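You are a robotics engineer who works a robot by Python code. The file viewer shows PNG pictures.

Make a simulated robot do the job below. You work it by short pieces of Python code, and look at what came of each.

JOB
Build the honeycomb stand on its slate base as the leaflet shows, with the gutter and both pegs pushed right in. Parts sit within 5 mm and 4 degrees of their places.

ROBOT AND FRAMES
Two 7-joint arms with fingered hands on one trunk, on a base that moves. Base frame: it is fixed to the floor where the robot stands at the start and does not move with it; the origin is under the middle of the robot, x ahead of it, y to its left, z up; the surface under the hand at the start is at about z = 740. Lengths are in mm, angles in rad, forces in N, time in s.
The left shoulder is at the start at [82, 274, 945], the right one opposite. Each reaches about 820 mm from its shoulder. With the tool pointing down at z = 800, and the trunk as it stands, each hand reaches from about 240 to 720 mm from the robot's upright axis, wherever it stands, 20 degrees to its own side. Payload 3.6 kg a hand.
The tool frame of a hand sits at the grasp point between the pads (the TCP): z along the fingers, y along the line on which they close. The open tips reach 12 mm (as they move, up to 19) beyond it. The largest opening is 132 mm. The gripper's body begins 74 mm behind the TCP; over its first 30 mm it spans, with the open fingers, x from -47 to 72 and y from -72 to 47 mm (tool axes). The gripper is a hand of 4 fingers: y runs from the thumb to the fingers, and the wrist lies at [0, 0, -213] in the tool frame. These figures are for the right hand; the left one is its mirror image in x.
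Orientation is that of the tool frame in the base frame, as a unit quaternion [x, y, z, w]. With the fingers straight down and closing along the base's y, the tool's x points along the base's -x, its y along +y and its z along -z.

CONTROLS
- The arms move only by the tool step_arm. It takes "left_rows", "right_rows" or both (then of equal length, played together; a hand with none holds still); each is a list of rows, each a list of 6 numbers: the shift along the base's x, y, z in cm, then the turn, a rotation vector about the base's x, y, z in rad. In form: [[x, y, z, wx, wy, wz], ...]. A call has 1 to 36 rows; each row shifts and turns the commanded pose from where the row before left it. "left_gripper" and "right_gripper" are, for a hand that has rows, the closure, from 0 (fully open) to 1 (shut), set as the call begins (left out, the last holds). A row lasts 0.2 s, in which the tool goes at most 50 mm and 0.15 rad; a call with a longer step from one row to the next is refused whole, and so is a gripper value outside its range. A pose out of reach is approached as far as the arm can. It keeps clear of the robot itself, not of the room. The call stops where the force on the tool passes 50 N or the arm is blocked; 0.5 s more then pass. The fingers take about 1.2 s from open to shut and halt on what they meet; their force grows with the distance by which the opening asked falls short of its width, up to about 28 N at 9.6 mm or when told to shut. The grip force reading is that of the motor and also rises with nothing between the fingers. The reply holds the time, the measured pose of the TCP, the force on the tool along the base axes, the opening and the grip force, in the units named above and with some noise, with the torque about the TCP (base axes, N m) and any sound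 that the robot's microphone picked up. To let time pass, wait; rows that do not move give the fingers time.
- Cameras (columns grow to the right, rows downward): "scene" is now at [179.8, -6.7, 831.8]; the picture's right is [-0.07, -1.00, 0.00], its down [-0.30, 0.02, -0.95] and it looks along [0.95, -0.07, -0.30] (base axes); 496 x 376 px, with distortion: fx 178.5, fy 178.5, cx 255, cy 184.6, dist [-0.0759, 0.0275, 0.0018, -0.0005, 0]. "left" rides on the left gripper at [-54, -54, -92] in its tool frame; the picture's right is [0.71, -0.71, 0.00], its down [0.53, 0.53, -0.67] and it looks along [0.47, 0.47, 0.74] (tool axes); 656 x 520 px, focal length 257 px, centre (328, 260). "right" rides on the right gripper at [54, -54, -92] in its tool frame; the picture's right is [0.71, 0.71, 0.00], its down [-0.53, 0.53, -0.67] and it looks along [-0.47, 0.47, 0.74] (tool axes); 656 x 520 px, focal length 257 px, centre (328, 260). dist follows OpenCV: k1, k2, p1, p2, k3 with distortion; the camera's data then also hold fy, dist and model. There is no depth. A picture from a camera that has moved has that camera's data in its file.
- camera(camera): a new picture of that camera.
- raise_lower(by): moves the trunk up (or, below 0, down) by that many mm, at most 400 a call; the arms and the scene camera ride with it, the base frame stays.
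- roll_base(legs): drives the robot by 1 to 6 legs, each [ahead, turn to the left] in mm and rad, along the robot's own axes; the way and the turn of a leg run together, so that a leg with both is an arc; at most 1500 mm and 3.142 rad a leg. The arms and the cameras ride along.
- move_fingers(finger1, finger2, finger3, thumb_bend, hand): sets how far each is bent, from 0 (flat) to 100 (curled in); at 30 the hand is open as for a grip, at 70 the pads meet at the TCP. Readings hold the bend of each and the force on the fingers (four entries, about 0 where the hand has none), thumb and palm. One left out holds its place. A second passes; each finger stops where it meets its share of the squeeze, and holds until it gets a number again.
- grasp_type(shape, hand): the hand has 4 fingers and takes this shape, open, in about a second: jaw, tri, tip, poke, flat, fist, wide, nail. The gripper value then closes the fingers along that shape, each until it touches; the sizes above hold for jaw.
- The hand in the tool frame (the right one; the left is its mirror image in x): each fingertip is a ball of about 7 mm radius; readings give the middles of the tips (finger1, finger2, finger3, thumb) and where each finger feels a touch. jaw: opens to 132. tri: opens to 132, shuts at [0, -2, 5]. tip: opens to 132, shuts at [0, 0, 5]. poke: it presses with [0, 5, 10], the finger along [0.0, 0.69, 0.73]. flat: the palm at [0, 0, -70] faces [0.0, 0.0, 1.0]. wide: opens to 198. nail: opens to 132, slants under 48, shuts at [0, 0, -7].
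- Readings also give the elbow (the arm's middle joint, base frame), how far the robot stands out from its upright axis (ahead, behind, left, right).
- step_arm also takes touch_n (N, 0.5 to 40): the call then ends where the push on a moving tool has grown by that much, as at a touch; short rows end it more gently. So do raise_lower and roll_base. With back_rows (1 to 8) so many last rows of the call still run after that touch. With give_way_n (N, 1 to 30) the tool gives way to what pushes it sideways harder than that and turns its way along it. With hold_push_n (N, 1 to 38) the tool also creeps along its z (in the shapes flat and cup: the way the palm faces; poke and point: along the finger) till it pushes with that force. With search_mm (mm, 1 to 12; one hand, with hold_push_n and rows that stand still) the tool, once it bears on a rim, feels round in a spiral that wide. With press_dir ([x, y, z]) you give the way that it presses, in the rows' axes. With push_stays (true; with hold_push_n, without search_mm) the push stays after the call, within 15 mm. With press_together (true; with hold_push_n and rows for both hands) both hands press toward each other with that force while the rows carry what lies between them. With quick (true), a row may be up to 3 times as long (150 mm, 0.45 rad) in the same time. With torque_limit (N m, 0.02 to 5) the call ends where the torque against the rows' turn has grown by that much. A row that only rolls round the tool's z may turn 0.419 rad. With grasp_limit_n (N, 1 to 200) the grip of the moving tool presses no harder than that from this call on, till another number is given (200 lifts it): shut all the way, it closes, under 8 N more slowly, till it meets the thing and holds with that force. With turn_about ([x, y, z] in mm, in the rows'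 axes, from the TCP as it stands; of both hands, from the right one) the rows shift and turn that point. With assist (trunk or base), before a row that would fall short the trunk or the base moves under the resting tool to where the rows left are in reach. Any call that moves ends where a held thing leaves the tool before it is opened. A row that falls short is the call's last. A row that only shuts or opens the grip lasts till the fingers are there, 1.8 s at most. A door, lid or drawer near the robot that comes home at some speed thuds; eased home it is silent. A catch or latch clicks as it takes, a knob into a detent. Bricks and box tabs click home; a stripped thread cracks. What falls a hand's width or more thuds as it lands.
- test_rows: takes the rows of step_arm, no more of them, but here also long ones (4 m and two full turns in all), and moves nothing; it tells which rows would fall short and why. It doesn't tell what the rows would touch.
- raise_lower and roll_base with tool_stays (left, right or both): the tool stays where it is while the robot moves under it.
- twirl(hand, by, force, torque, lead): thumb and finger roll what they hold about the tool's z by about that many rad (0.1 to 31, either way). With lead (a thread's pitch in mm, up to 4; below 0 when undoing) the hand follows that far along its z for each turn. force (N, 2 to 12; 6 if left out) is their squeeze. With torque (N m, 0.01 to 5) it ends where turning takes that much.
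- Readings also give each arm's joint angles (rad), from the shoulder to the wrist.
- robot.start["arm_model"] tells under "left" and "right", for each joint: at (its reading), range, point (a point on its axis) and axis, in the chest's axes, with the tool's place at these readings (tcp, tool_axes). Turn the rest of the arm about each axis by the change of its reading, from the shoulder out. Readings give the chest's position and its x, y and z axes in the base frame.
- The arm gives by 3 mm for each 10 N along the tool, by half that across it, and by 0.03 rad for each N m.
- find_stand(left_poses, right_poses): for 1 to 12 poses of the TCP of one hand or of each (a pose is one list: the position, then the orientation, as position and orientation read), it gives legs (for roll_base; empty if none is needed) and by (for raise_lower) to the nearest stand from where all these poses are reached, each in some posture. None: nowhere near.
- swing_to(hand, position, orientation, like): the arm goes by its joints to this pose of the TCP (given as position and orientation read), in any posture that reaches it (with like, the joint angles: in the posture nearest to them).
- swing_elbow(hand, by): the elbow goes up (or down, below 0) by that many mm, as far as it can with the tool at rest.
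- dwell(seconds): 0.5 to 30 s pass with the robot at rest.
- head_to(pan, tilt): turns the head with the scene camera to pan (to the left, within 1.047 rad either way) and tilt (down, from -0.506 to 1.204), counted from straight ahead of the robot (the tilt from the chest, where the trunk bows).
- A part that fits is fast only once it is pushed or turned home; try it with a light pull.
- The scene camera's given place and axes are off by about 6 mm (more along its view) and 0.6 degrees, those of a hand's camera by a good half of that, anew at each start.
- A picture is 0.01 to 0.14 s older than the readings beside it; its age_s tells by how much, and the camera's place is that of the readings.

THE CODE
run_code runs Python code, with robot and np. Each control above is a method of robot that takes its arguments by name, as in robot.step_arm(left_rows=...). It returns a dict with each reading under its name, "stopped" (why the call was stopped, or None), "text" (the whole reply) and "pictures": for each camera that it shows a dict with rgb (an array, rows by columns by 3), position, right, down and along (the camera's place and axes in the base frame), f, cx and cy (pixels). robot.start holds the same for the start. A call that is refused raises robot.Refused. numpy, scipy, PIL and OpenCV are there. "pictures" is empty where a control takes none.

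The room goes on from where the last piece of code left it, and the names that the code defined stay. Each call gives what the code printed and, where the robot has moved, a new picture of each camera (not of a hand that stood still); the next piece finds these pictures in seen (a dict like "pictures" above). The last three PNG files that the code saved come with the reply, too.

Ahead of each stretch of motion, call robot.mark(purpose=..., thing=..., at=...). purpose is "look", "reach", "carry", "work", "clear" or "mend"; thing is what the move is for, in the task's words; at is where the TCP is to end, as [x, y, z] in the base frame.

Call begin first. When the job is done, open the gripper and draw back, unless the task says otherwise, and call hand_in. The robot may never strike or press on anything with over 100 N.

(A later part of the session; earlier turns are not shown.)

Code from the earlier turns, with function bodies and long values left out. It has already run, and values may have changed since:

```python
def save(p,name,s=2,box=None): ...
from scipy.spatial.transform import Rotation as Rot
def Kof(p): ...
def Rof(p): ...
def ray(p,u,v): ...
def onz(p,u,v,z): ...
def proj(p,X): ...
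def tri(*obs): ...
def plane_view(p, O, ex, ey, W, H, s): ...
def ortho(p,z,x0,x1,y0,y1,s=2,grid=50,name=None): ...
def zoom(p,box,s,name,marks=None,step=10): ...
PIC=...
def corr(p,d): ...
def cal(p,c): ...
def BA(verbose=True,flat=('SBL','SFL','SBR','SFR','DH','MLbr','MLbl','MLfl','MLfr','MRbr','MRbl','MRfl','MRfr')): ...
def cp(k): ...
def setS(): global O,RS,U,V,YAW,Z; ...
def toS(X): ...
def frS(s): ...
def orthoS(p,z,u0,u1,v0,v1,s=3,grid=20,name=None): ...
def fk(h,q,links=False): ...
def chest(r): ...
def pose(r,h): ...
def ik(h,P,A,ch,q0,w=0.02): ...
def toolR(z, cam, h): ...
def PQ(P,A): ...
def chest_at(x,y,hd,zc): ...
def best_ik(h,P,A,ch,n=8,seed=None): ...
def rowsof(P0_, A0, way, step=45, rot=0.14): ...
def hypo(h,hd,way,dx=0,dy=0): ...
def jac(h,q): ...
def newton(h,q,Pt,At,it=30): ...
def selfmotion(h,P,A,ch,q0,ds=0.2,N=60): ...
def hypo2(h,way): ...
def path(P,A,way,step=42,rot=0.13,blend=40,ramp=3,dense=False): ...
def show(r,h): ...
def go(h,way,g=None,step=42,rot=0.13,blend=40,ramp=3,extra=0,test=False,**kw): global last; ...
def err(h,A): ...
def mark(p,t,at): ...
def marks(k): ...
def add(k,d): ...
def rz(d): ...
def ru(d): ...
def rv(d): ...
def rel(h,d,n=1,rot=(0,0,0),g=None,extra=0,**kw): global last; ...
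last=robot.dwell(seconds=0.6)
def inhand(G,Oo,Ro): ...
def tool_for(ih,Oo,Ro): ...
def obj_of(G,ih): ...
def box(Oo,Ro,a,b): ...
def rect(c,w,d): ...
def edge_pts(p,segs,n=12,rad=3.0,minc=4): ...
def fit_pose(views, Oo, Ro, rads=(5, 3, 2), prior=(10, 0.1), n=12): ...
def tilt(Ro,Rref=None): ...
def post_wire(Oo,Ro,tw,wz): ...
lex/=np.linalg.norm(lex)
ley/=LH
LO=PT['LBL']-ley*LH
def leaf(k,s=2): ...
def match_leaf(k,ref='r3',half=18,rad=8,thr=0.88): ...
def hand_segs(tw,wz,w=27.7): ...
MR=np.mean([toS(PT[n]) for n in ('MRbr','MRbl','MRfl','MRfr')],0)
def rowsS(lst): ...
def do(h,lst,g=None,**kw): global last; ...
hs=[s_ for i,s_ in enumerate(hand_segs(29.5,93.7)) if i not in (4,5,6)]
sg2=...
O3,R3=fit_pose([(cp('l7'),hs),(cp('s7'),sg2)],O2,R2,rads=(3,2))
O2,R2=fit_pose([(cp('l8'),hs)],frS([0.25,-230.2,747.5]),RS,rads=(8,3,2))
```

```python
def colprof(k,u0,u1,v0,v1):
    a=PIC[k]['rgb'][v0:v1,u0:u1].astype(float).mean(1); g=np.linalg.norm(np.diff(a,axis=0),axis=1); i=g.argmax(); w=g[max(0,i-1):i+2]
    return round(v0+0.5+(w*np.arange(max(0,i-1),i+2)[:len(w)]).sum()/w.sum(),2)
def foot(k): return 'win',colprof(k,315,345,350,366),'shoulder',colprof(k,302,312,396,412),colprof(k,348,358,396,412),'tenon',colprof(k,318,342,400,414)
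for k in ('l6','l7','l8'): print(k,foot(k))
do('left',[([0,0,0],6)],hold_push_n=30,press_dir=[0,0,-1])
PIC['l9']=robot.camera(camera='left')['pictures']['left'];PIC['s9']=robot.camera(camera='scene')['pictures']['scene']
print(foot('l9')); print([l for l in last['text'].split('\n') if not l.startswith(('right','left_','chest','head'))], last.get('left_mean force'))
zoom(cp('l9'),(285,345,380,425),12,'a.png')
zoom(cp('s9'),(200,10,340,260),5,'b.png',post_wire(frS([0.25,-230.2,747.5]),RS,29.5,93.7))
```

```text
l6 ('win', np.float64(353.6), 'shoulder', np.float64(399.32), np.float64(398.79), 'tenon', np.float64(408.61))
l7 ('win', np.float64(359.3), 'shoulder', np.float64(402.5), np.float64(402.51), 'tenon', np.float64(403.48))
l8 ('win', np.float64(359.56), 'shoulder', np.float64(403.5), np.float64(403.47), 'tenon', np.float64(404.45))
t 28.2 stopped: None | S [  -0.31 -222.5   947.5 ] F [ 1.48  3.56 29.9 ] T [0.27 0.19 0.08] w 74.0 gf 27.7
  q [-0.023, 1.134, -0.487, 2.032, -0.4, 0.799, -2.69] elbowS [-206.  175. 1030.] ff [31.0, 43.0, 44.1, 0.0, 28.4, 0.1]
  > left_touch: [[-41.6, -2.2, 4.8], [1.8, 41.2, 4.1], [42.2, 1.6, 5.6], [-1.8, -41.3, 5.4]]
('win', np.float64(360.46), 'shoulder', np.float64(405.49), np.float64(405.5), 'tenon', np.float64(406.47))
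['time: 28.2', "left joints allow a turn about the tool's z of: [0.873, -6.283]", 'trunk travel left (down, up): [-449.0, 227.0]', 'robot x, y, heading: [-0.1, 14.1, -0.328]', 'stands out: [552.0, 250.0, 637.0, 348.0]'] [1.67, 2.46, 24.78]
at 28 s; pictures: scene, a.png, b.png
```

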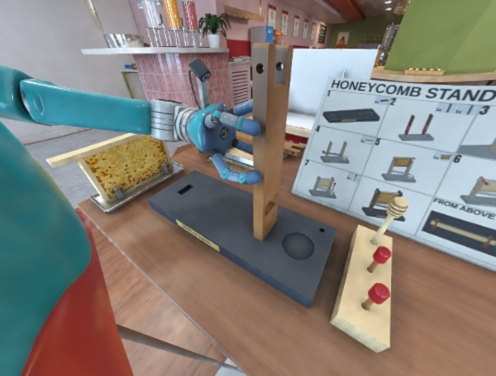

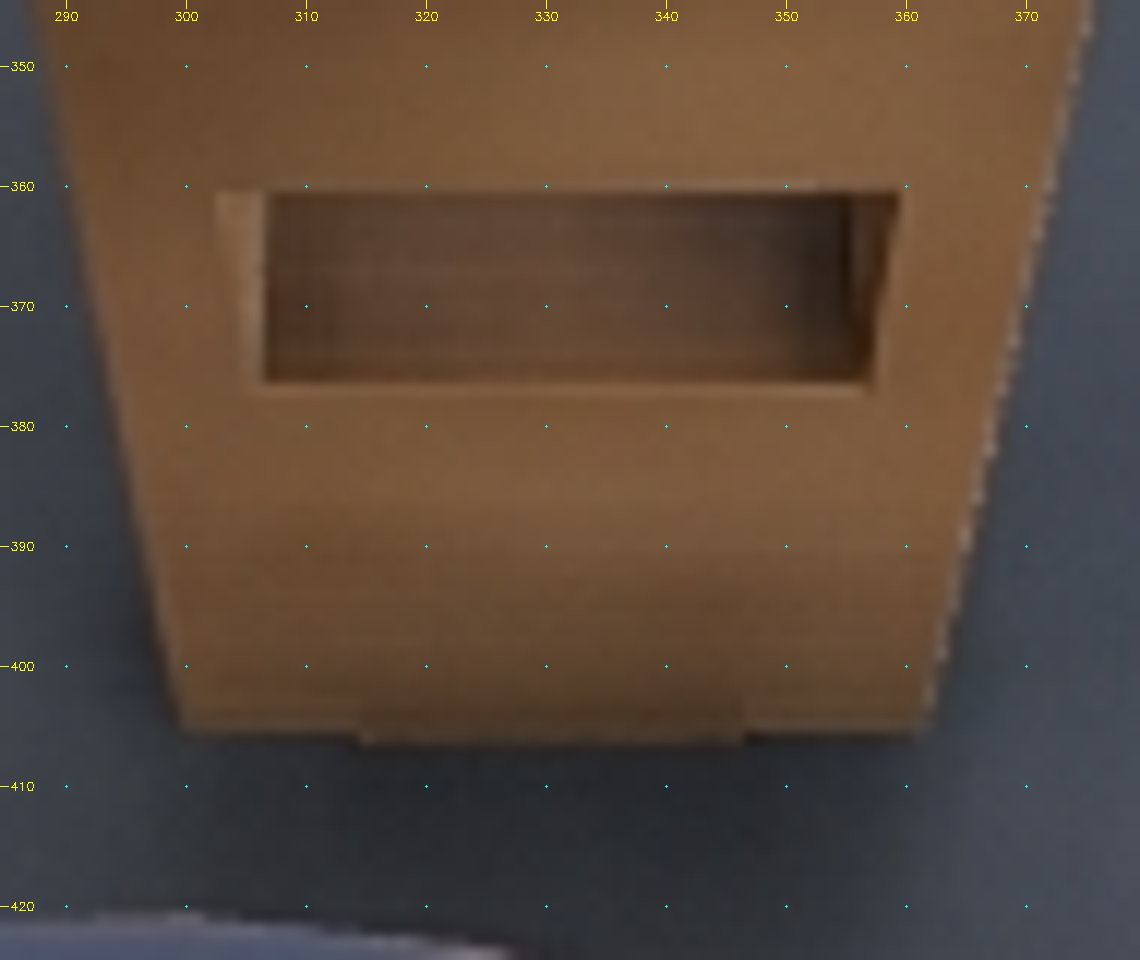

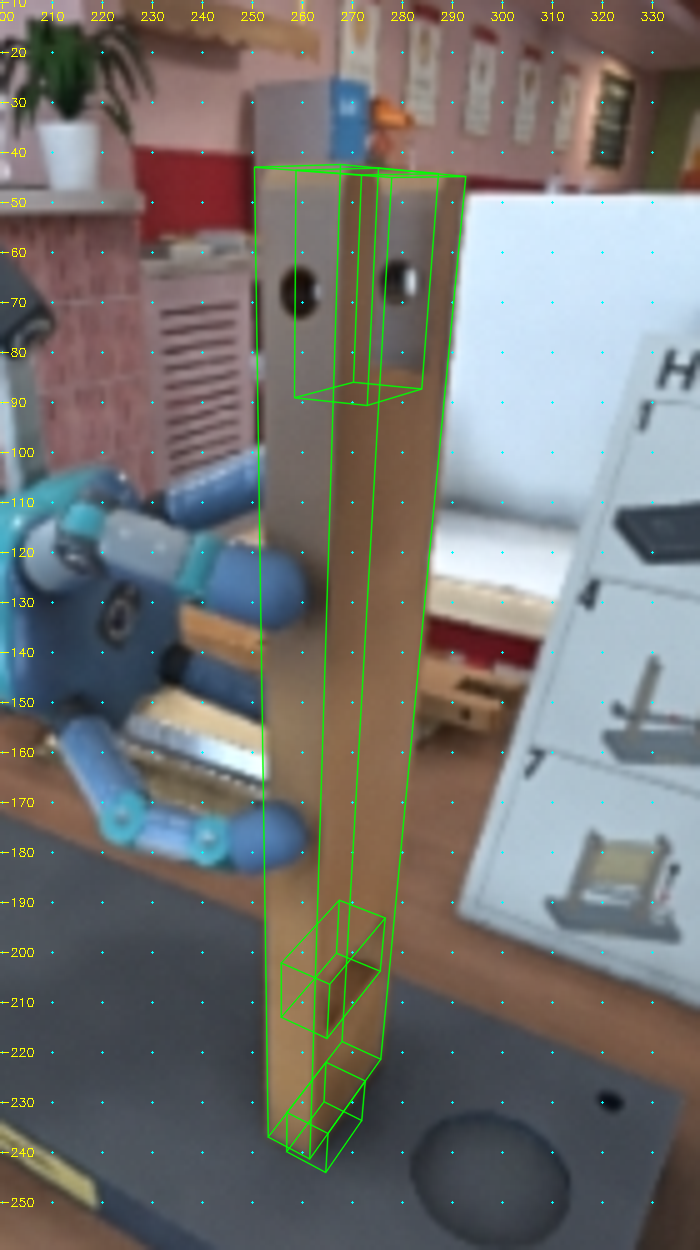

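```python
print(last['left_position'])
do('left',[([0,0,3],3),([0,0,0],2)])
print(last['left_mean force'])
PIC['l10']=robot.camera(camera='left')['pictures']['left']; print(foot('l10'))
```

```text
[365.9, 108.4, 947.5]
t 29.3 stopped: None | S [  -0.33 -222.4   947.8 ] F [ 1.72  1.98 23.3 ] T [0.21 0.15 0.11] w 73.9 gf 27.7
  q [-0.026, 1.136, -0.485, 2.035, -0.401, 0.796, -2.686] elbowS [-207.  176. 1027.] ff [32.0, 41.4, 42.4, 0.1, 30.0, 0.0]
  > left_touch: [[-41.9, -1.9, 5.3], [2.4, 41.4, 4.9], [41.2, 1.7, 5.4], [-2.2, -41.0, 5.7]]
[1.75, 1.82, 22.78]
('win', np.float64(360.41), 'shoulder', np.float64(404.68), np.float64(404.58), 'tenon', np.float64(405.69))
at 29 s; pictures: scene
```

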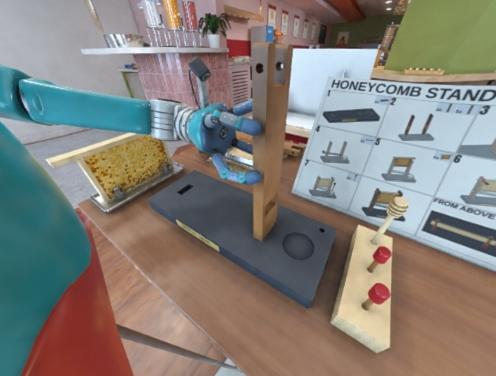

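```python
do('left',[([0,0,13],5),([0,0,0],2)])
print(last['left_mean force'])
PIC['l10']=robot.camera(camera='left')['pictures']['left']; print(foot('l10'))
```

```text
t 30.8 stopped: None | S [   0.38 -221.08  950.4 ] F [-0.39 -0.77 -1.  ] T [ 0.   -0.02 -0.01] w 73.9 gf 28.6
  q [-0.03, 1.152, -0.475, 2.056, -0.403, 0.78, -2.669] elbowS [-206.  182. 1036.] ff [35.0, 37.1, 37.2, 0.0, 35.0, 0.0]
  > left_touch: [[-41.6, -2.1, 5.1], [1.5, 40.6, 4.8], [41.4, 1.3, 5.4], [-2.2, -41.5, 5.4]]
[-0.04, 0.17, -2.0]
('win', np.float64(359.54), 'shoulder', np.float64(403.52), np.float64(403.51), 'tenon', np.float64(405.34))
at 31 s; pictures: scene, left
```

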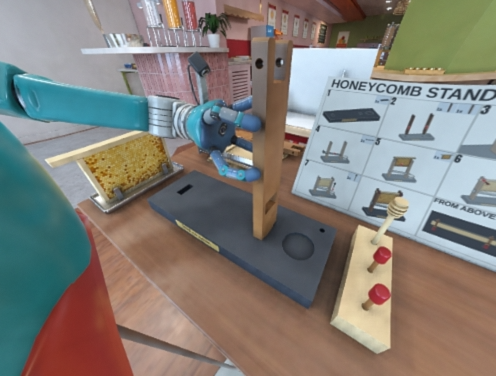

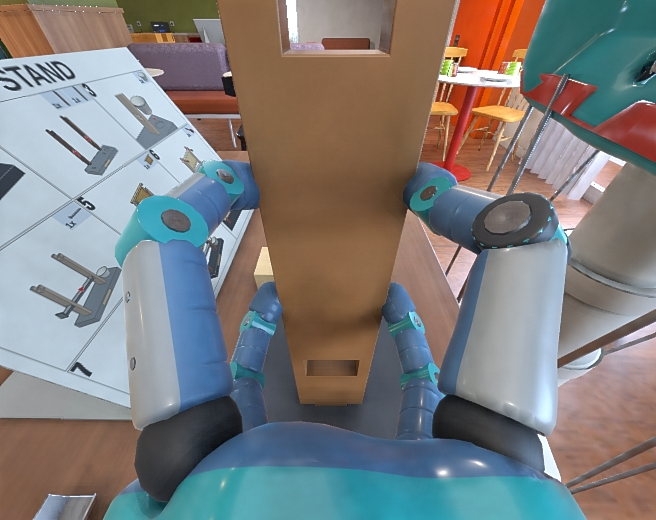

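```python
mark('work','the post with the narrow tenon',pose(last,'left')[0]+[0,0,-3])
do('left',[([0,-0.8,-3.5],3),([0,0,0],1)])
mark('clear','the post with the narrow tenon',frS([0,-160,960]))
do('left',[([0,0,0],3)],g=0.2)
A_p=toolR(-Z,-V,'left')
bx,by,bh=last['robot x, y, heading']; c0=np.array([bx,by,0]); dh=-0.26
hov=frS([365.5,-60,930]); pre=c0+rz(-np.degrees(dh))@(hov-c0); Apre=rz(-np.degrees(dh))@A_p
P,A=pose(last,'left')
way=[(P+V*60+Z*10,A),(frS([130,-20,1010]),rz(8)@ru(50)@A),(pre,Apre)]
go('left',way,test=True); print(last['left_gripper_width'])
```

```text
t 31.7 stopped: None | S [  -0.22 -223.09  948.5 ] F [-0.53 -0.49 -0.8 ] T [ 0.11  0.02 -0.02] w 73.9 gf 27.7
  q [-0.028, 1.145, -0.482, 2.051, -0.41, 0.778, -2.672] elbowS [-208.  176. 1031.] ff [35.0, 37.0, 37.2, 0.0, 35.0, 0.0]
  > left_touch: [[-41.2, -1.5, 4.7], [2.7, 41.5, 4.2], [42.4, 1.8, 5.3], [-2.2, -42.2, 4.6]]
t 33.5 stopped: None | S [  -0.29 -223.31  948.8 ] F [-0.44  0.24  0.5 ] T [-0.    0.01  0.04] w 106.8 gf 0.1
  q [-0.028, 1.143, -0.482, 2.051, -0.41, 0.78, -2.674] elbowS [-206.  175. 1030.] ff [0.0, 0.0, 0.1, 0.1, 0.0, 0.1]
16 every row is in reach
106.8
at 34 s; pictures: scene, left
```

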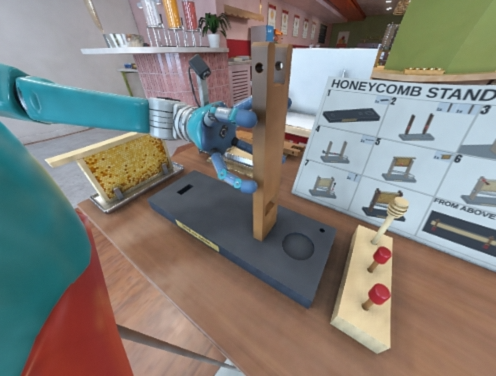

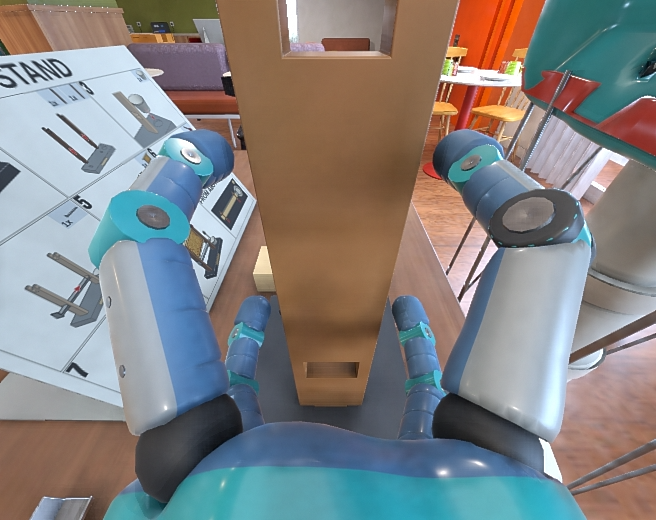

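```python
PIC['s10']=seen['scene'];PIC['l10']=seen['left']
mark('reach','the post with the wide tenon',hov)
go('left',way,step=40,blend=30)
last=robot.roll_base(legs=[[0,dh]]); print(last['stopped'],last['robot x, y, heading']); show(last,'left'); print(err('left',A_p))
```

```text
t 37.2 stopped: None | S [261.25 113.61 928.6 ] F [-0.02 -0.51 -0.2 ] T [-0.02  0.01 -0.01] w 106.5 gf 0.1
  q [0.991, 1.204, -0.857, 0.949, -1.686, 1.56, -1.997] elbowS [ -27.  114. 1150.] ff [0.1, 0.1, 0.0, 0.1, 0.1, 0.0]
None [7.7, 29.8, -0.585]
t 39.1 stopped: None | S [367.69 -45.76 928.6 ] F [-0.19  0.58  0.  ] T [-0.01  0.01  0.02] w 106.5 gf 0.0
  q [0.991, 1.206, -0.857, 0.948, -1.684, 1.559, -1.998] elbowS [  86.   30. 1151.] ff [0.0, 0.0, 0.0, 0.0, 0.1, 0.0]
[-0.22  0.07  0.01]
at 39 s; pictures: scene, right, left
```

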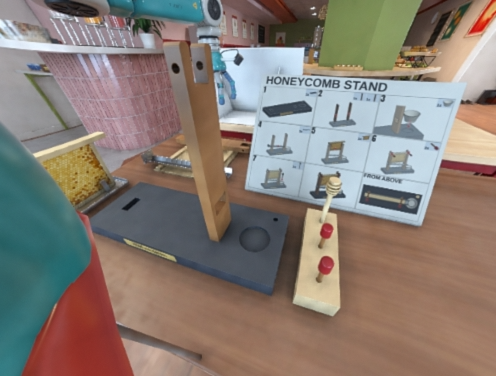

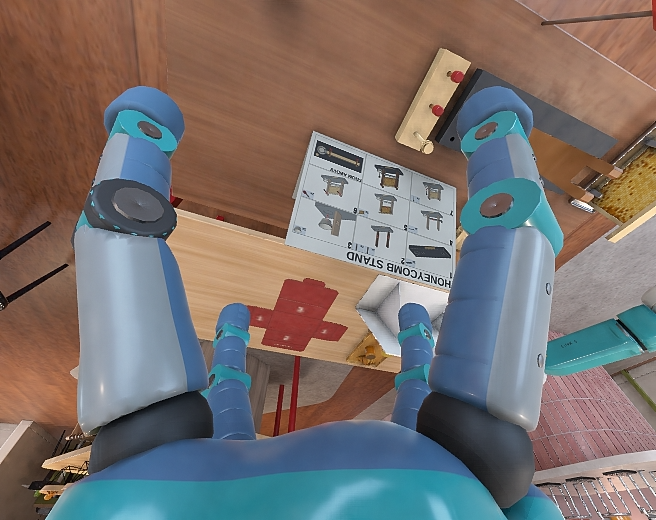

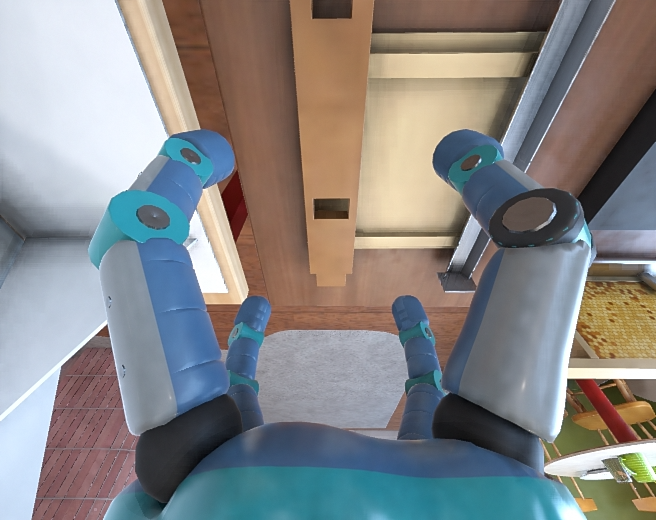

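```python
PIC['l11']=seen['left'];PIC['s11']=seen['scene'];PIC['r11']=seen['right']
Rl=np.c_[U,Z,-V]
hs_f=hand_segs(39.5,121.3)
O5,R5=fit_pose([(cp('l11'),hs_f),(cp('l3'),[hs_f[i] for i in (0,1,2,3,6,7,8,9,10,11)])],frS([365,143,765.5]),rz(0.3)@Rl,rads=(5,3,2)); print(toS(O5),tilt(R5,Rl))
print('nb table corner',toS(tri((cp('s1'),211,97.5),(cp('r1'),343,293))[0]),'board top',toS(tri((cp('s1'),214.5,18),(cp('r1'),327,368))[0]))
zoom(cp('l11'),(280,0,520,310),4,'a.png',post_wire(O5,R5,39.5,121.3),step=20)
zoom(cp('l11'),(420,240,500,310),12,'b.png')
```

```text
resid {0: (0.16, 12), 1: (0.15, 12), 2: (0.06, 12), 3: (-0.51, 12), 4: (-0.33, 12), 5: (0.03, 12), 6: (0.04, 12), 7: (0.04, 12), 8: (-0.66, 12), 9: (-0.39, 12), 10: (-0.2, 12), 11: (0.15, 12)}
  resid {0: (-0.29, 12), 1: (-0.16, 12), 2: (0.07, 12), 3: (-0.01, 12), 4: (-0.09, 12), 5: (0.5, 12), 6: (-0.83, 12), 7: (-0.1, 12), 8: (0.27, 12), 9: (-0.46, 12)}
[364.8  142.11 766.  ] [ 0.35 -0.89  0.37]
nb table corner [474.27 140.41 802.22] board top [ 537.    123.35 1065.4 ]
at 39 s; pictures: a.png, b.png
```

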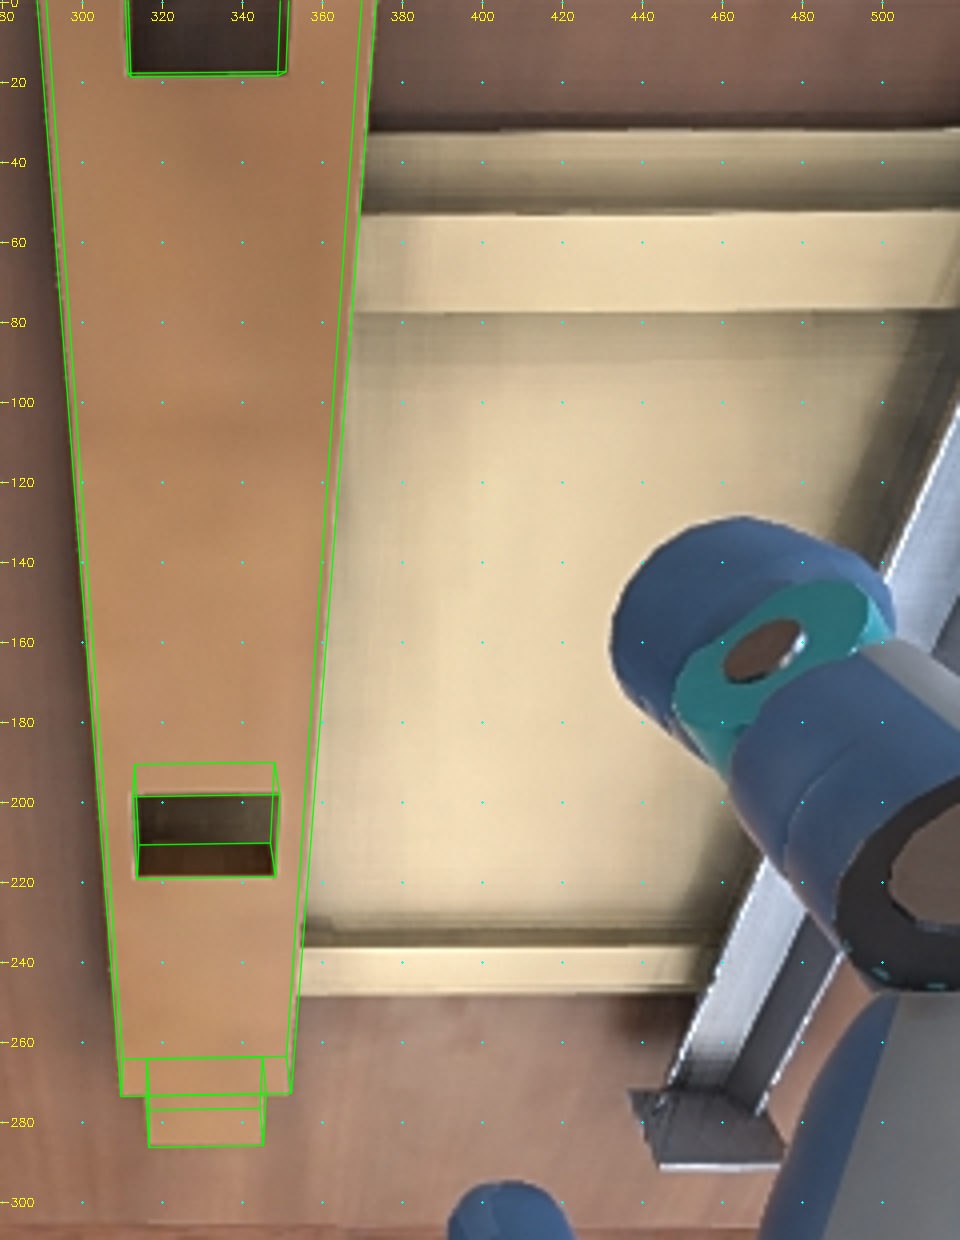

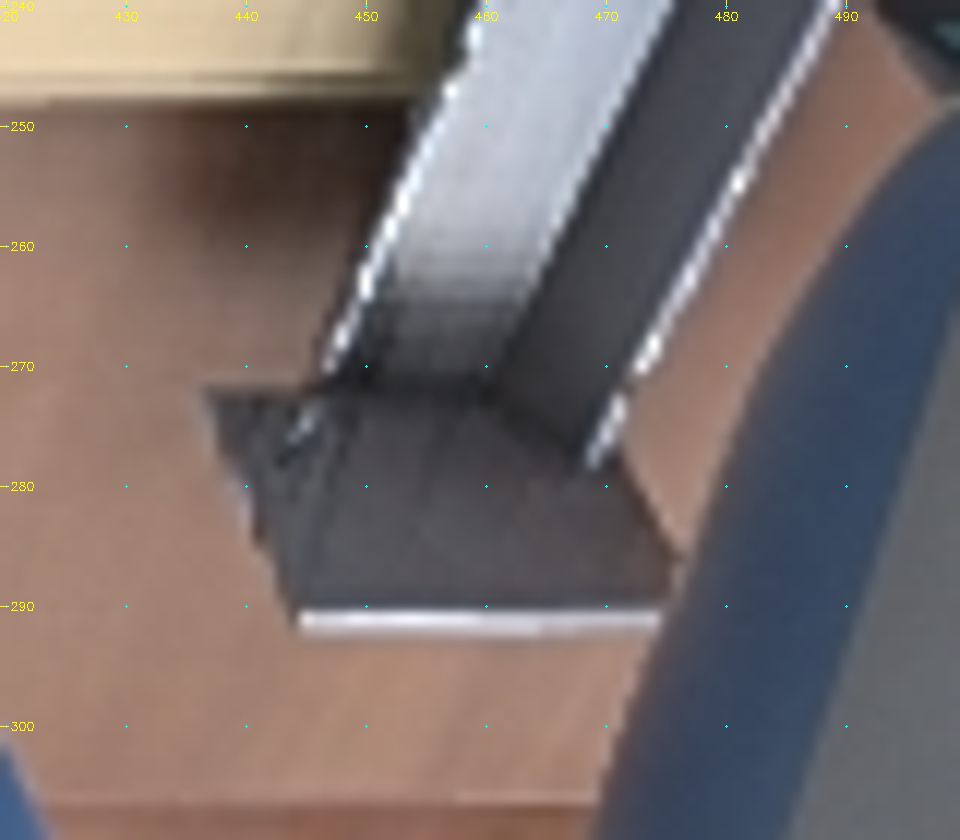

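```python
tg=frS([366.1,-66,770.8]); Ag=rz(.35)@A_p
way=[(frS([366.1,-66,830]),Ag),(tg,Ag)]
go('left',way,test=True)
mark('reach','the post with the wide tenon',tg)
go('left',way,step=30,blend=20,extra=1); print(err('left',Ag))
PIC['l12']=robot.camera(camera='left')['pictures']['left']
O6,R6=fit_pose([(cp('l12'),hs_f)],O5,rz(.37)@Rl,rads=(6,3,2)); print(toS(O6),tilt(R6,Rl),inhand(pose(last,'left'),O6,R6)[0])
```

```text
6 every row is in reach
t 41.4 stopped: None | S [366.36 -66.39 770.6 ] F [-1.56  0.27  0.2 ] T [ 0.03 -0.01  0.01] w 106.5 gf 0.0
  q [0.885, 0.927, -0.925, 0.628, -1.737, 1.272, -2.105] elbowS [  93.  -28. 1076.] ff [0.1, 0.1, 0.0, 0.1, 0.0, 0.1]
[ 0.04  0.11 -0.08]
  resid {0: (-0.11, 12), 1: (-0.27, 12), 2: (0.2, 12), 3: (-0.16, 12), 4: (-0.03, 12), 5: (0.06, 12), 6: (0.6, 12), 7: (0.94, 12), 8: (-0.92, 12), 9: (-0.38, 12), 10: (-0.07, 12), 11: (0.03, 12)}
[365.92 141.9  765.86] [0.15 0.38 0.35] [146.9  147.66   4.87]
at 41 s; pictures: scene, left
```

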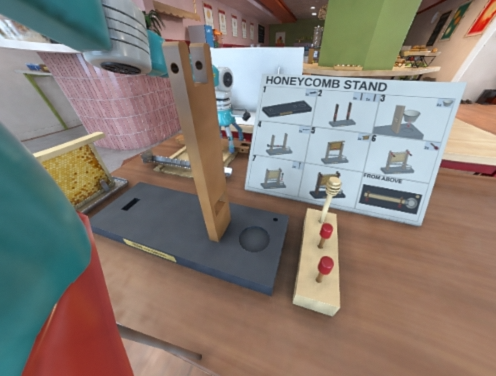

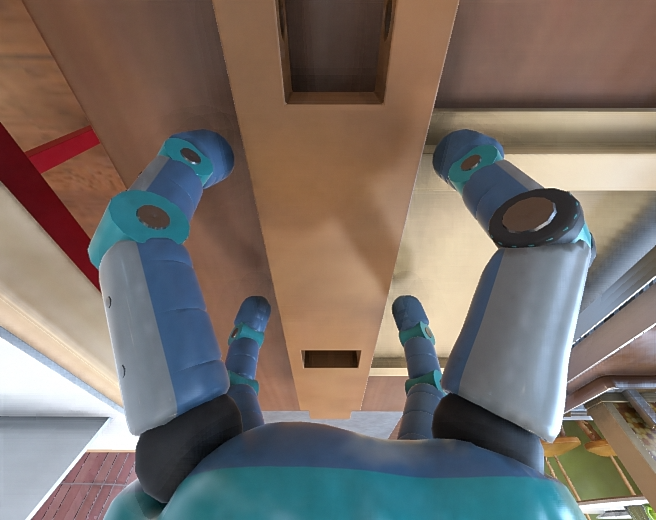

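```python
do('left',[([0.6,0,0],1),([0,0,0],6)],g=1.0)
PIC['l13']=robot.camera(camera='left')['pictures']['left']; rr=robot.camera(camera='left')
def inhand_cam(pic_key,h,segs,Oo,Ro,rads=(5,3,2)):
    # pose of a held thing in the tool frame, from the hand camera alone
    p=cp(pic_key); O_,R_=fit_pose([(p,segs)],Oo,Ro,rads=rads); return O_,R_,inhand(tool_of(PIC[pic_key],h),O_,R_)
def tool_of(p,h):
    s=-1 if h=='left' else 1
    Rc=np.array([[0.7071,0.7071*s,0],[-0.5255*s,0.5255,-0.6691],[-0.4731*s,0.4731,0.7431]])
    A=Rof(p).T@Rc; U_,_,Vt=np.linalg.svd(A); A=U_@Vt
    return np.array(p['position'])-A@np.array([54*s,-54,-92.]),A
print(toS(tool_of(rr['pictures']['left'],'left')[0]),toS(pose(rr,'left')[0]) if 'left_position' in rr else None, np.degrees(Rot.from_matrix(tool_of(rr['pictures']['left'],'left')[1]@pose(last,'left')[1].T).as_rotvec()))
O6,R6,IH=inhand_cam('l13','left',hs_f,O6,R6); print(toS(O6),tilt(R6,Rl),IH[0])
ML=np.array([0,0,772.47])
Pt,At=tool_for(IH,frS(ML+[0,0,35]),RS)
bx,by,bh=last['robot x, y, heading']; c0=np.array([bx,by,0]); dh=0.41
pre=c0+rz(-np.degrees(dh))@(Pt-c0)+V*18; Apre=rz(-np.degrees(dh))@At; print(toS(Pt),toS(pre))
P,A=pose(last,'left')
way=[(P+Z*80-U*5,A),(frS([230,-75,1010]),rz(-8)@ru(-55)@A),(pre,Apre)]
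go('left',way,test=True,step=35,rot=0.12,blend=30)
def dbox(X,a,b): return np.linalg.norm(np.maximum(0,np.maximum(np.array(a)-X,X-np.array(b))),axis=-1)
def dleaf(Xs):
    Xb=frS(Xs)-LO; n=np.cross(lex,ley); return dbox(np.c_[Xb@lex,Xb@ley,Xb@n],(0,0,-3),(420,302,3))
OBST={'postR':((-28,-240,772),(28,-221,1059)),'gutter':((172,-165,740),(218,125,800)),'frame':((-172,150,740),(110,177,889)),'slate':((-75,-351,740),(75,50,773)),'rack':((160,-122,740),(400,72,757))}
def clear(h,way,pts,obst=None,**kw):
    P,A=pose(last,h); _,pos,ro=path(P,A,way,dense=True,**kw); out={}
    for p_,r_ in list(zip(pos,ro))[2:]:
        X=toS(p_+pts@r_.as_matrix().T)
        for k,(a,b) in (obst or OBST).items(): out[k]=min(out.get(k,1e9),round(float(dbox(X,a,b).min())))
        out['leaf']=min(out.get('leaf',1e9),round(float(dleaf(X).min())))
    return out
def handpts(h,r=60):
    s=-1 if h=='left' else 1; p=[]
    for a in np.arange(8)*np.pi/4:
        for z,rad in ((-100,50),(-150,45),(-213,50),(-255,45)): p.append([rad*np.cos(a),rad*np.sin(a),z])
    for a in np.arange(4)*np.pi/2:
        for z,rad in ((12,r+7),(-20,r+25),(-50,r+18)): p.append([rad*np.cos(a),rad*np.sin(a),z])
    p+=[[70*s,-70,-92],[60*s,-60,-125],[54*s,-54,-75]]
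    return np.array(p,float)
pp=np.array([[x,y,z] for x in (-28,28) for y in (-9,9) for z in np.linspace(0,311,12)])@IH[1].T+IH[0]
print(clear('left',way,np.vstack([pp,handpts('left',45)]),step=35,rot=0.12,blend=30))
```

```text
t 44.4 stopped: None | S [366.89 -66.51 769.5 ] F [-0.4  -0.67  0.3 ] T [-0.02  0.02  0.02] w 74.7 gf 28.0
  q [0.888, 0.92, -0.927, 0.614, -1.737, 1.271, -2.11] elbowS [  92.  -30. 1073.] ff [27.9, 27.4, 27.0, 0.0, 28.3, 0.0]
  > left_touch: [[-41.6, -2.0, 4.5], [2.4, 40.6, 5.0], [43.3, 2.1, 4.1], [-2.6, -43.7, 5.2]]
[366.39 -66.55 770.25] None [-0.08 -0.04  0.02]
  resid {0: (-0.13, 12), 1: (-0.06, 12), 2: (0.59, 12), 3: (-0.77, 8), 4: (-0.58, 8), 5: (0.05, 12), 6: (0.99, 12), 7: (0.17, 12), 8: (-0.16, 12), 9: (-0.21, 12), 10: (-0.06, 12), 11: (0.01, 12)}
[365.06 142.17 766.34] [0.17 0.11 0.24] [147.52 147.66   3.77]
[   0.47    4.52 1016.18] [ 114.85 -143.98 1016.18]
18 every row is in reach
{'postR': 94, 'gutter': 7, 'frame': 131, 'slate': 35, 'rack': 34, 'leaf': 50}
at 44 s; pictures: scene, left
```

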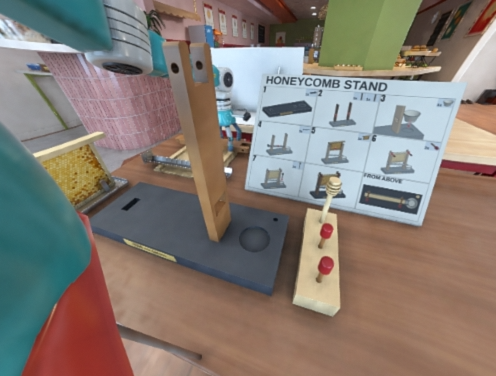

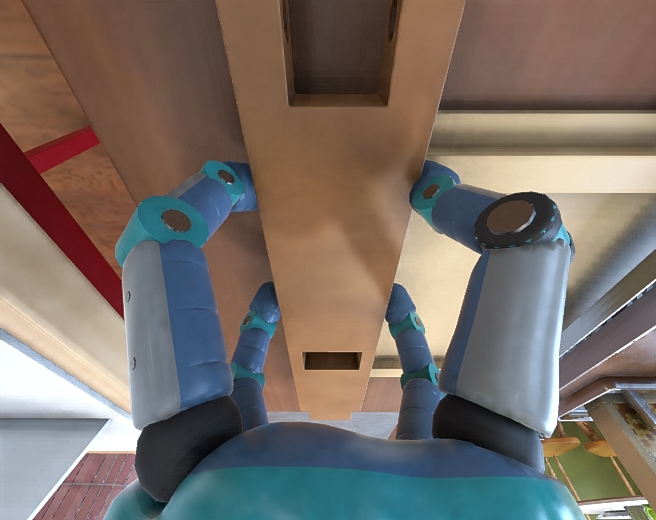

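```python
way=[(P+Z*90-U*5,A),(frS([230,-75,1025]),rz(-8)@ru(-55)@A),(pre,Apre)]
mark('carry','the post with the wide tenon',Pt-[0,0,58])
go('left',way,step=35,rot=0.12,blend=30)
if not last['stopped']:
    last=robot.roll_base(legs=[[0,dh]]); print(last['stopped'],last['robot x, y, heading']); show(last,'left'); print(err('left',At), toS(obj_of(pose(last,'left'),IH)[0]))
```

```text
t 48.7 stopped: None | S [ 114.82 -143.18 1017.6 ] F [-0.08 -0.11 -1.8 ] T [ 0.04 -0.04 -0.01] w 74.6 gf 27.9
  q [-0.086, 1.299, -0.101, 1.611, -0.271, 1.499, -2.543] elbowS [ -66.  156. 1084.] ff [29.5, 28.6, 27.9, 0.0, 30.2, 0.0]
  > left_touch: [[-41.1, -2.1, 4.7], [2.0, 40.7, 4.8], [42.5, 1.6, 5.1], [-2.1, -43.8, 4.8]]
None [3.9, 12.8, -0.181]
t 50.9 stopped: None | S [  -7.9     6.14 1017.3 ] F [-0.02  0.81 -1.9 ] T [ 0.01 -0.01 -0.01] w 74.6 gf 27.7
  q [-0.086, 1.292, -0.101, 1.607, -0.272, 1.501, -2.546] elbowS [-290.  209. 1083.] ff [30.1, 28.7, 28.2, 0.0, 30.7, 0.0]
  > left_touch: [[-41.7, -1.9, 5.1], [1.5, 41.4, 6.0], [43.4, 2.6, 5.5], [-2.2, -42.9, 4.8]]
[-0.04 -0.01  0.2 ] [ -8.3    1.49 808.59]
at 51 s; pictures: scene, right, left
```

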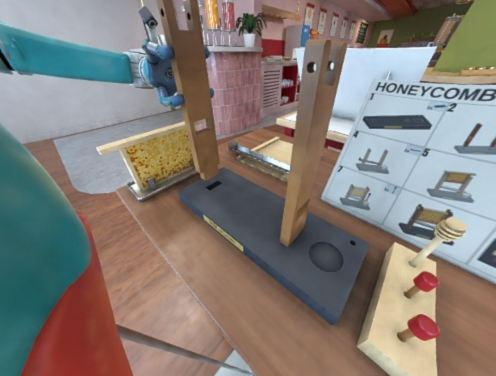

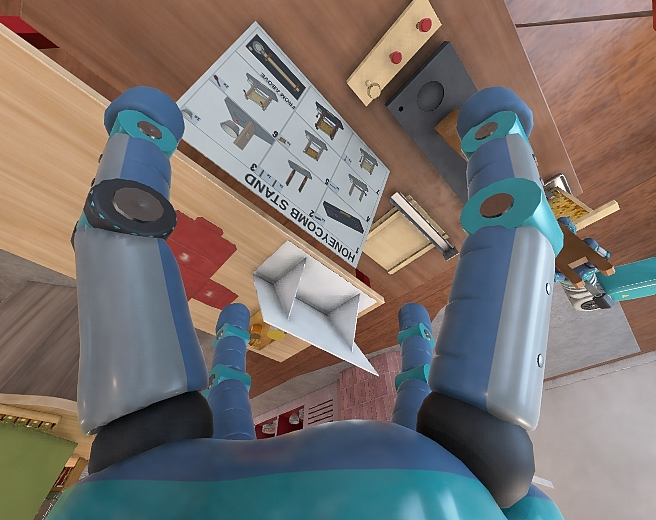

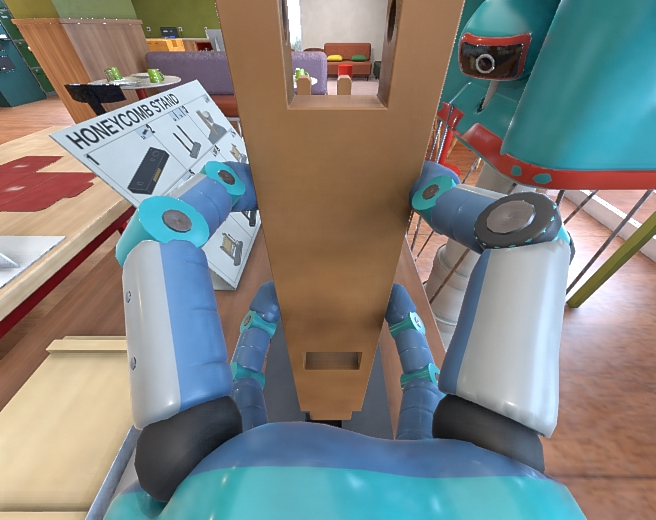

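```python
PIC['l14']=seen['left'];PIC['s14']=seen['scene'];PIC['r14']=seen['right']
Oo,Ro=obj_of(pose(last,'left'),IH)
O7,R7,IH=inhand_cam('l14','left',hs_f,Oo,Ro); print(toS(O7),tilt(R7),IH[0])
Pt,At=tool_for(IH,frS(ML+[0,0,9]),RS)
go('left',[(Pt,At)],step=12,extra=1)
PIC['l15']=robot.camera(camera='left')['pictures']['left'];PIC['s15']=robot.camera(camera='scene')['pictures']['scene']
Oo,Ro=obj_of(pose(last,'left'),IH)
O7,R7,IH2=inhand_cam('l15','left',hs_f,Oo,Ro); print(toS(O7),tilt(R7),IH2[0])
zoom(cp('l15'),(290,390,375,435),14,'a.png')
zoom(cp('l15'),(290,390,375,435),14,'b.png',box(O7,R7,(-19.7,-9,0),(19.7,9,25))+[rect(ML,40,18)])
zoom(cp('s15'),(185,155,240,205),16,'c.png',box(O7,R7,(-19.7,-9,0),(19.7,9,25))+[rect(ML,40,18)])
```

```text
resid {0: (0.09, 12), 1: (-0.23, 12), 2: (0.06, 12), 3: (-0.84, 8), 4: (0.12, 12), 5: (0.09, 12), 6: (0.07, 12), 7: (-0.04, 12), 8: (0.04, 12), 9: (-0.01, 12), 10: (-0.1, 12), 11: (0.01, 12)}
[ -8.48   0.06 807.7 ] [-0.22  0.06  0.18] [148.23 148.03   4.72]
t 52.6 stopped: None | S [  0.28   4.24 991.1 ] F [-0.1   0.69 -1.8 ] T [ 0.03 -0.02  0.  ] w 74.6 gf 28.3
  q [-0.026, 1.229, -0.162, 1.539, -0.33, 1.524, -2.566] elbowS [-282.  199. 1062.] ff [30.4, 29.7, 29.5, 0.0, 30.6, 0.0]
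  > left_touch: [[-40.7, -1.7, 5.3], [2.3, 40.6, 5.5], [43.0, 2.3, 4.5], [-1.9, -43.9, 5.6]]
  resid {0: (0.1, 12), 1: (-0.3, 12), 2: (0.09, 12), 3: (-1.07, 9), 4: (0.02, 12), 5: (0.04, 12), 6: (0.1, 12), 7: (-0.01, 12), 8: (-0.03, 12), 9: (-0.09, 12), 10: (-0.18, 12), 11: (0.03, 12)}
[  0.43  -2.7  781.34] [-0.38  0.01  0.  ] [148.16 148.08   4.61]
at 53 s; pictures: scene, left, a.png, b.png, c.png
```

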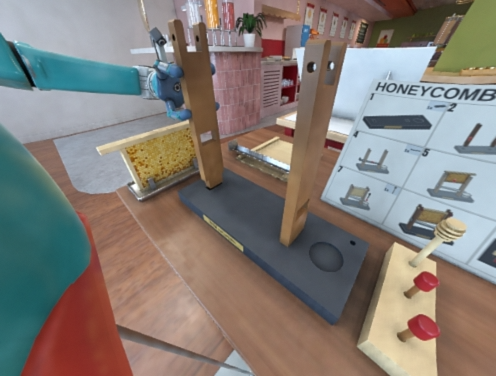

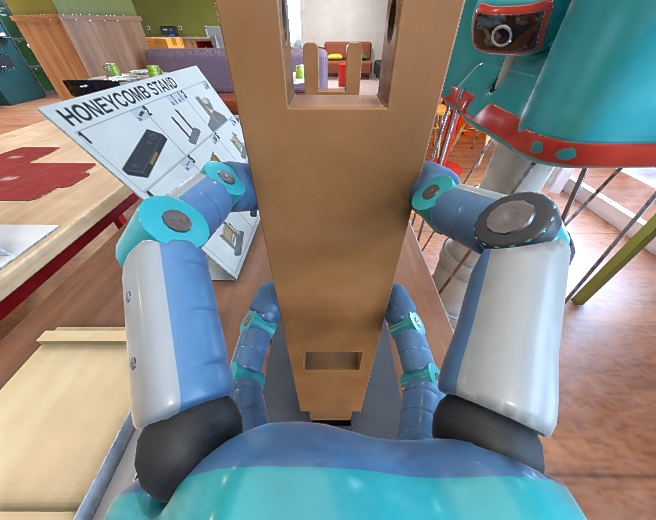

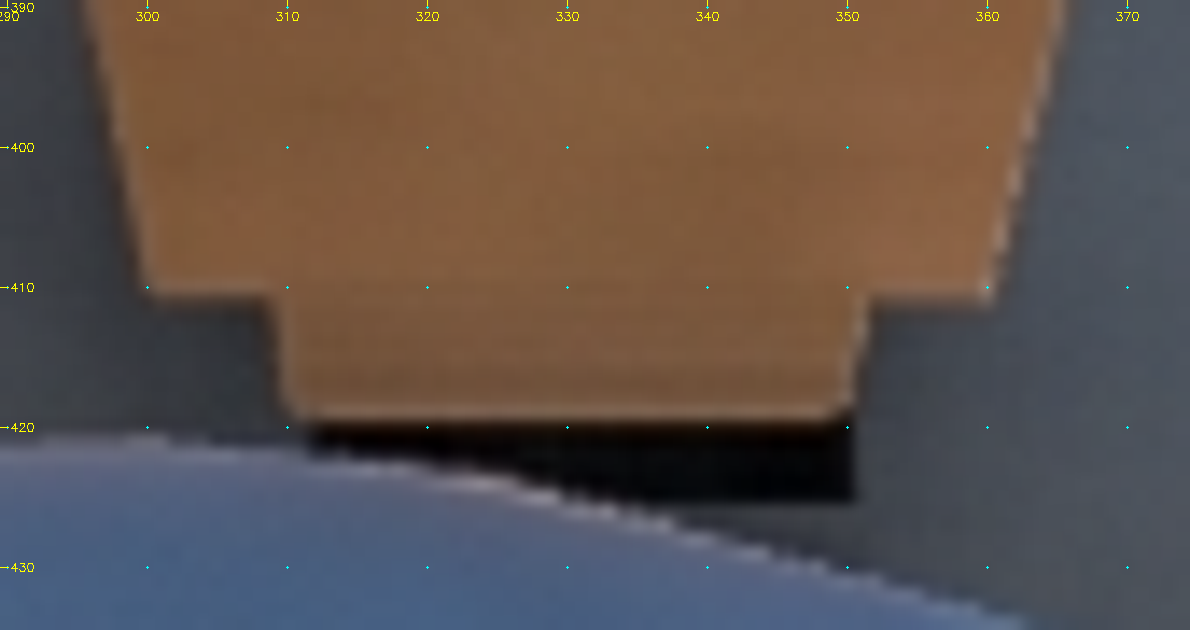

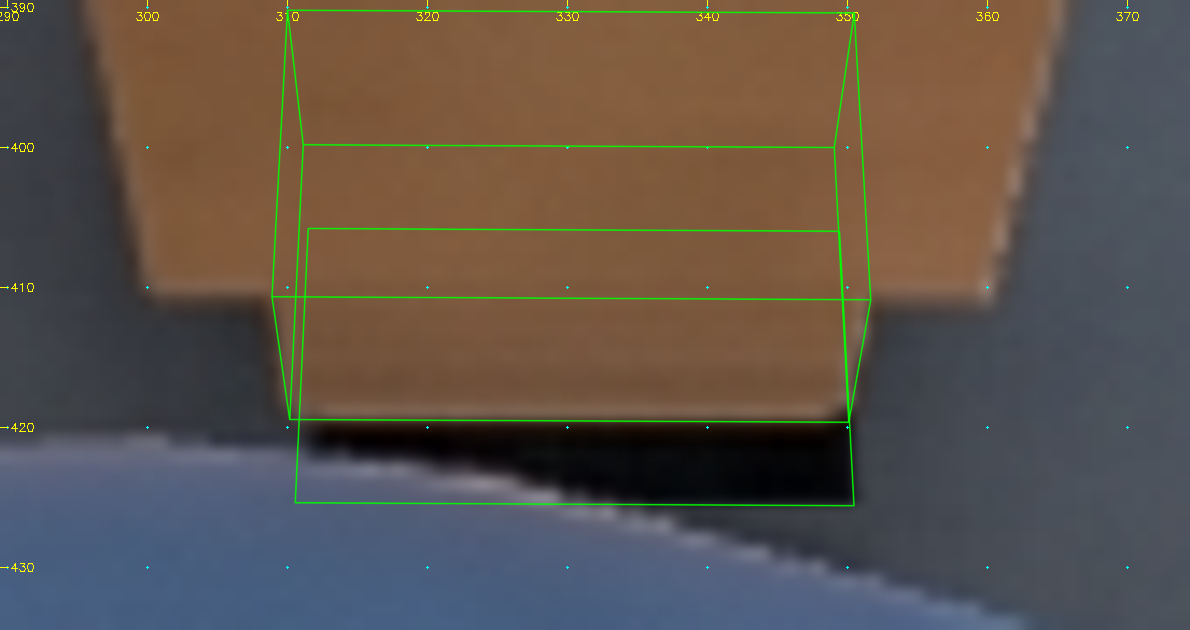

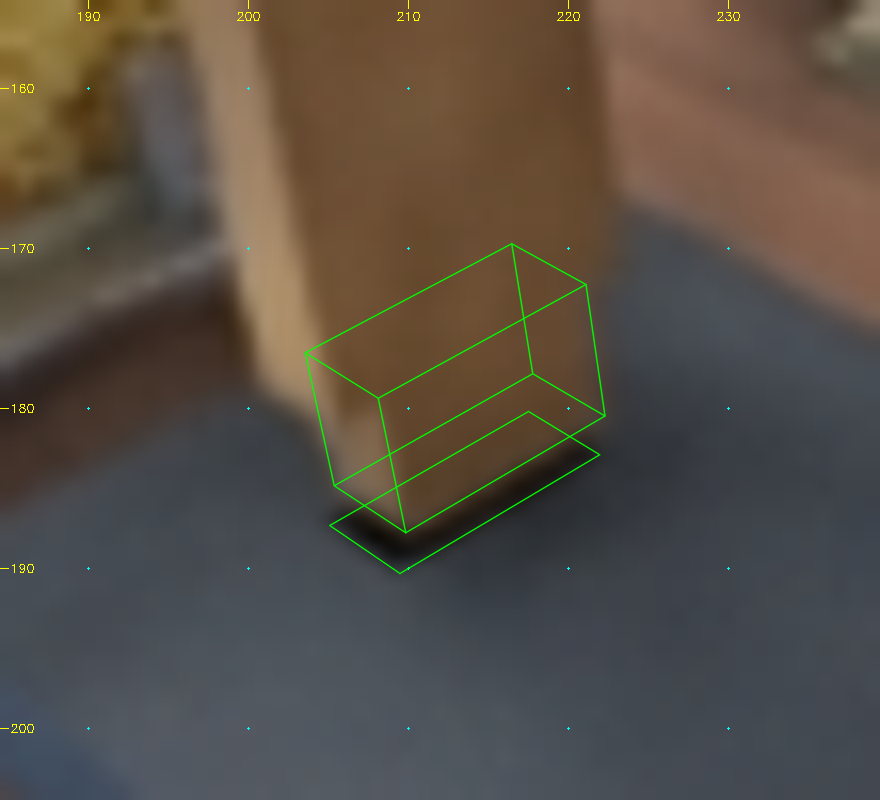

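```python
IH=IH2
do('left',[([-0.5,1.4,-3],2,(0.3,0,0)),([0,0,-8],4),([0,0,-27],8)],touch_n=7)
PIC['l16']=robot.camera(camera='left')['pictures']['left'];PIC['s16']=robot.camera(camera='scene')['pictures']['scene']
Oo,Ro=obj_of(pose(last,'left'),IH); print(toS(Oo))
hs_f2=[s_ for i,s_ in enumerate(hs_f) if i not in (4,5,6)]
O7,R7,IH2=inhand_cam('l16','left',hs_f2,Oo,Ro,rads=(8,4,2)); print(toS(O7),tilt(R7),IH2[0])
zoom(cp('l16'),(290,390,375,435),14,'a.png')
```

```text
t 54.7 stopped: stopped in row 8 (left hand): the force on the tool changed by as much as was asked; the commanded pose now lies on the row's line, as far along as the tool got | S [  0.55   5.09 980.6 ] F [-1.59 -0.85 -2.1 ] T [0.02 0.2  0.03] w 74.6 gf 28.3
  q [-0.019, 1.211, -0.173, 1.515, -0.351, 1.536, -2.578] elbowS [-286.  199. 1054.] ff [31.6, 28.9, 31.5, 0.0, 30.0, 0.1]
  > left_touch: [[-41.3, -2.0, 5.0], [1.5, 41.2, 5.3], [43.4, 1.7, 5.5], [-2.2, -42.9, 5.3]]
[  0.28   1.11 771.12]
  resid {0: (0.15, 12), 1: (-0.19, 12), 2: (0.16, 11), 3: (-1.67, 9), 4: (0.1, 12), 5: (-0.13, 12), 6: (-0.24, 12), 7: (-0.18, 12), 8: (0.05, 12)}
[ -1.33   1.3  771.53] [ 0.3   0.2  -0.08] [148.6  147.76   4.27]
at 55 s; pictures: scene, left, a.png
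```

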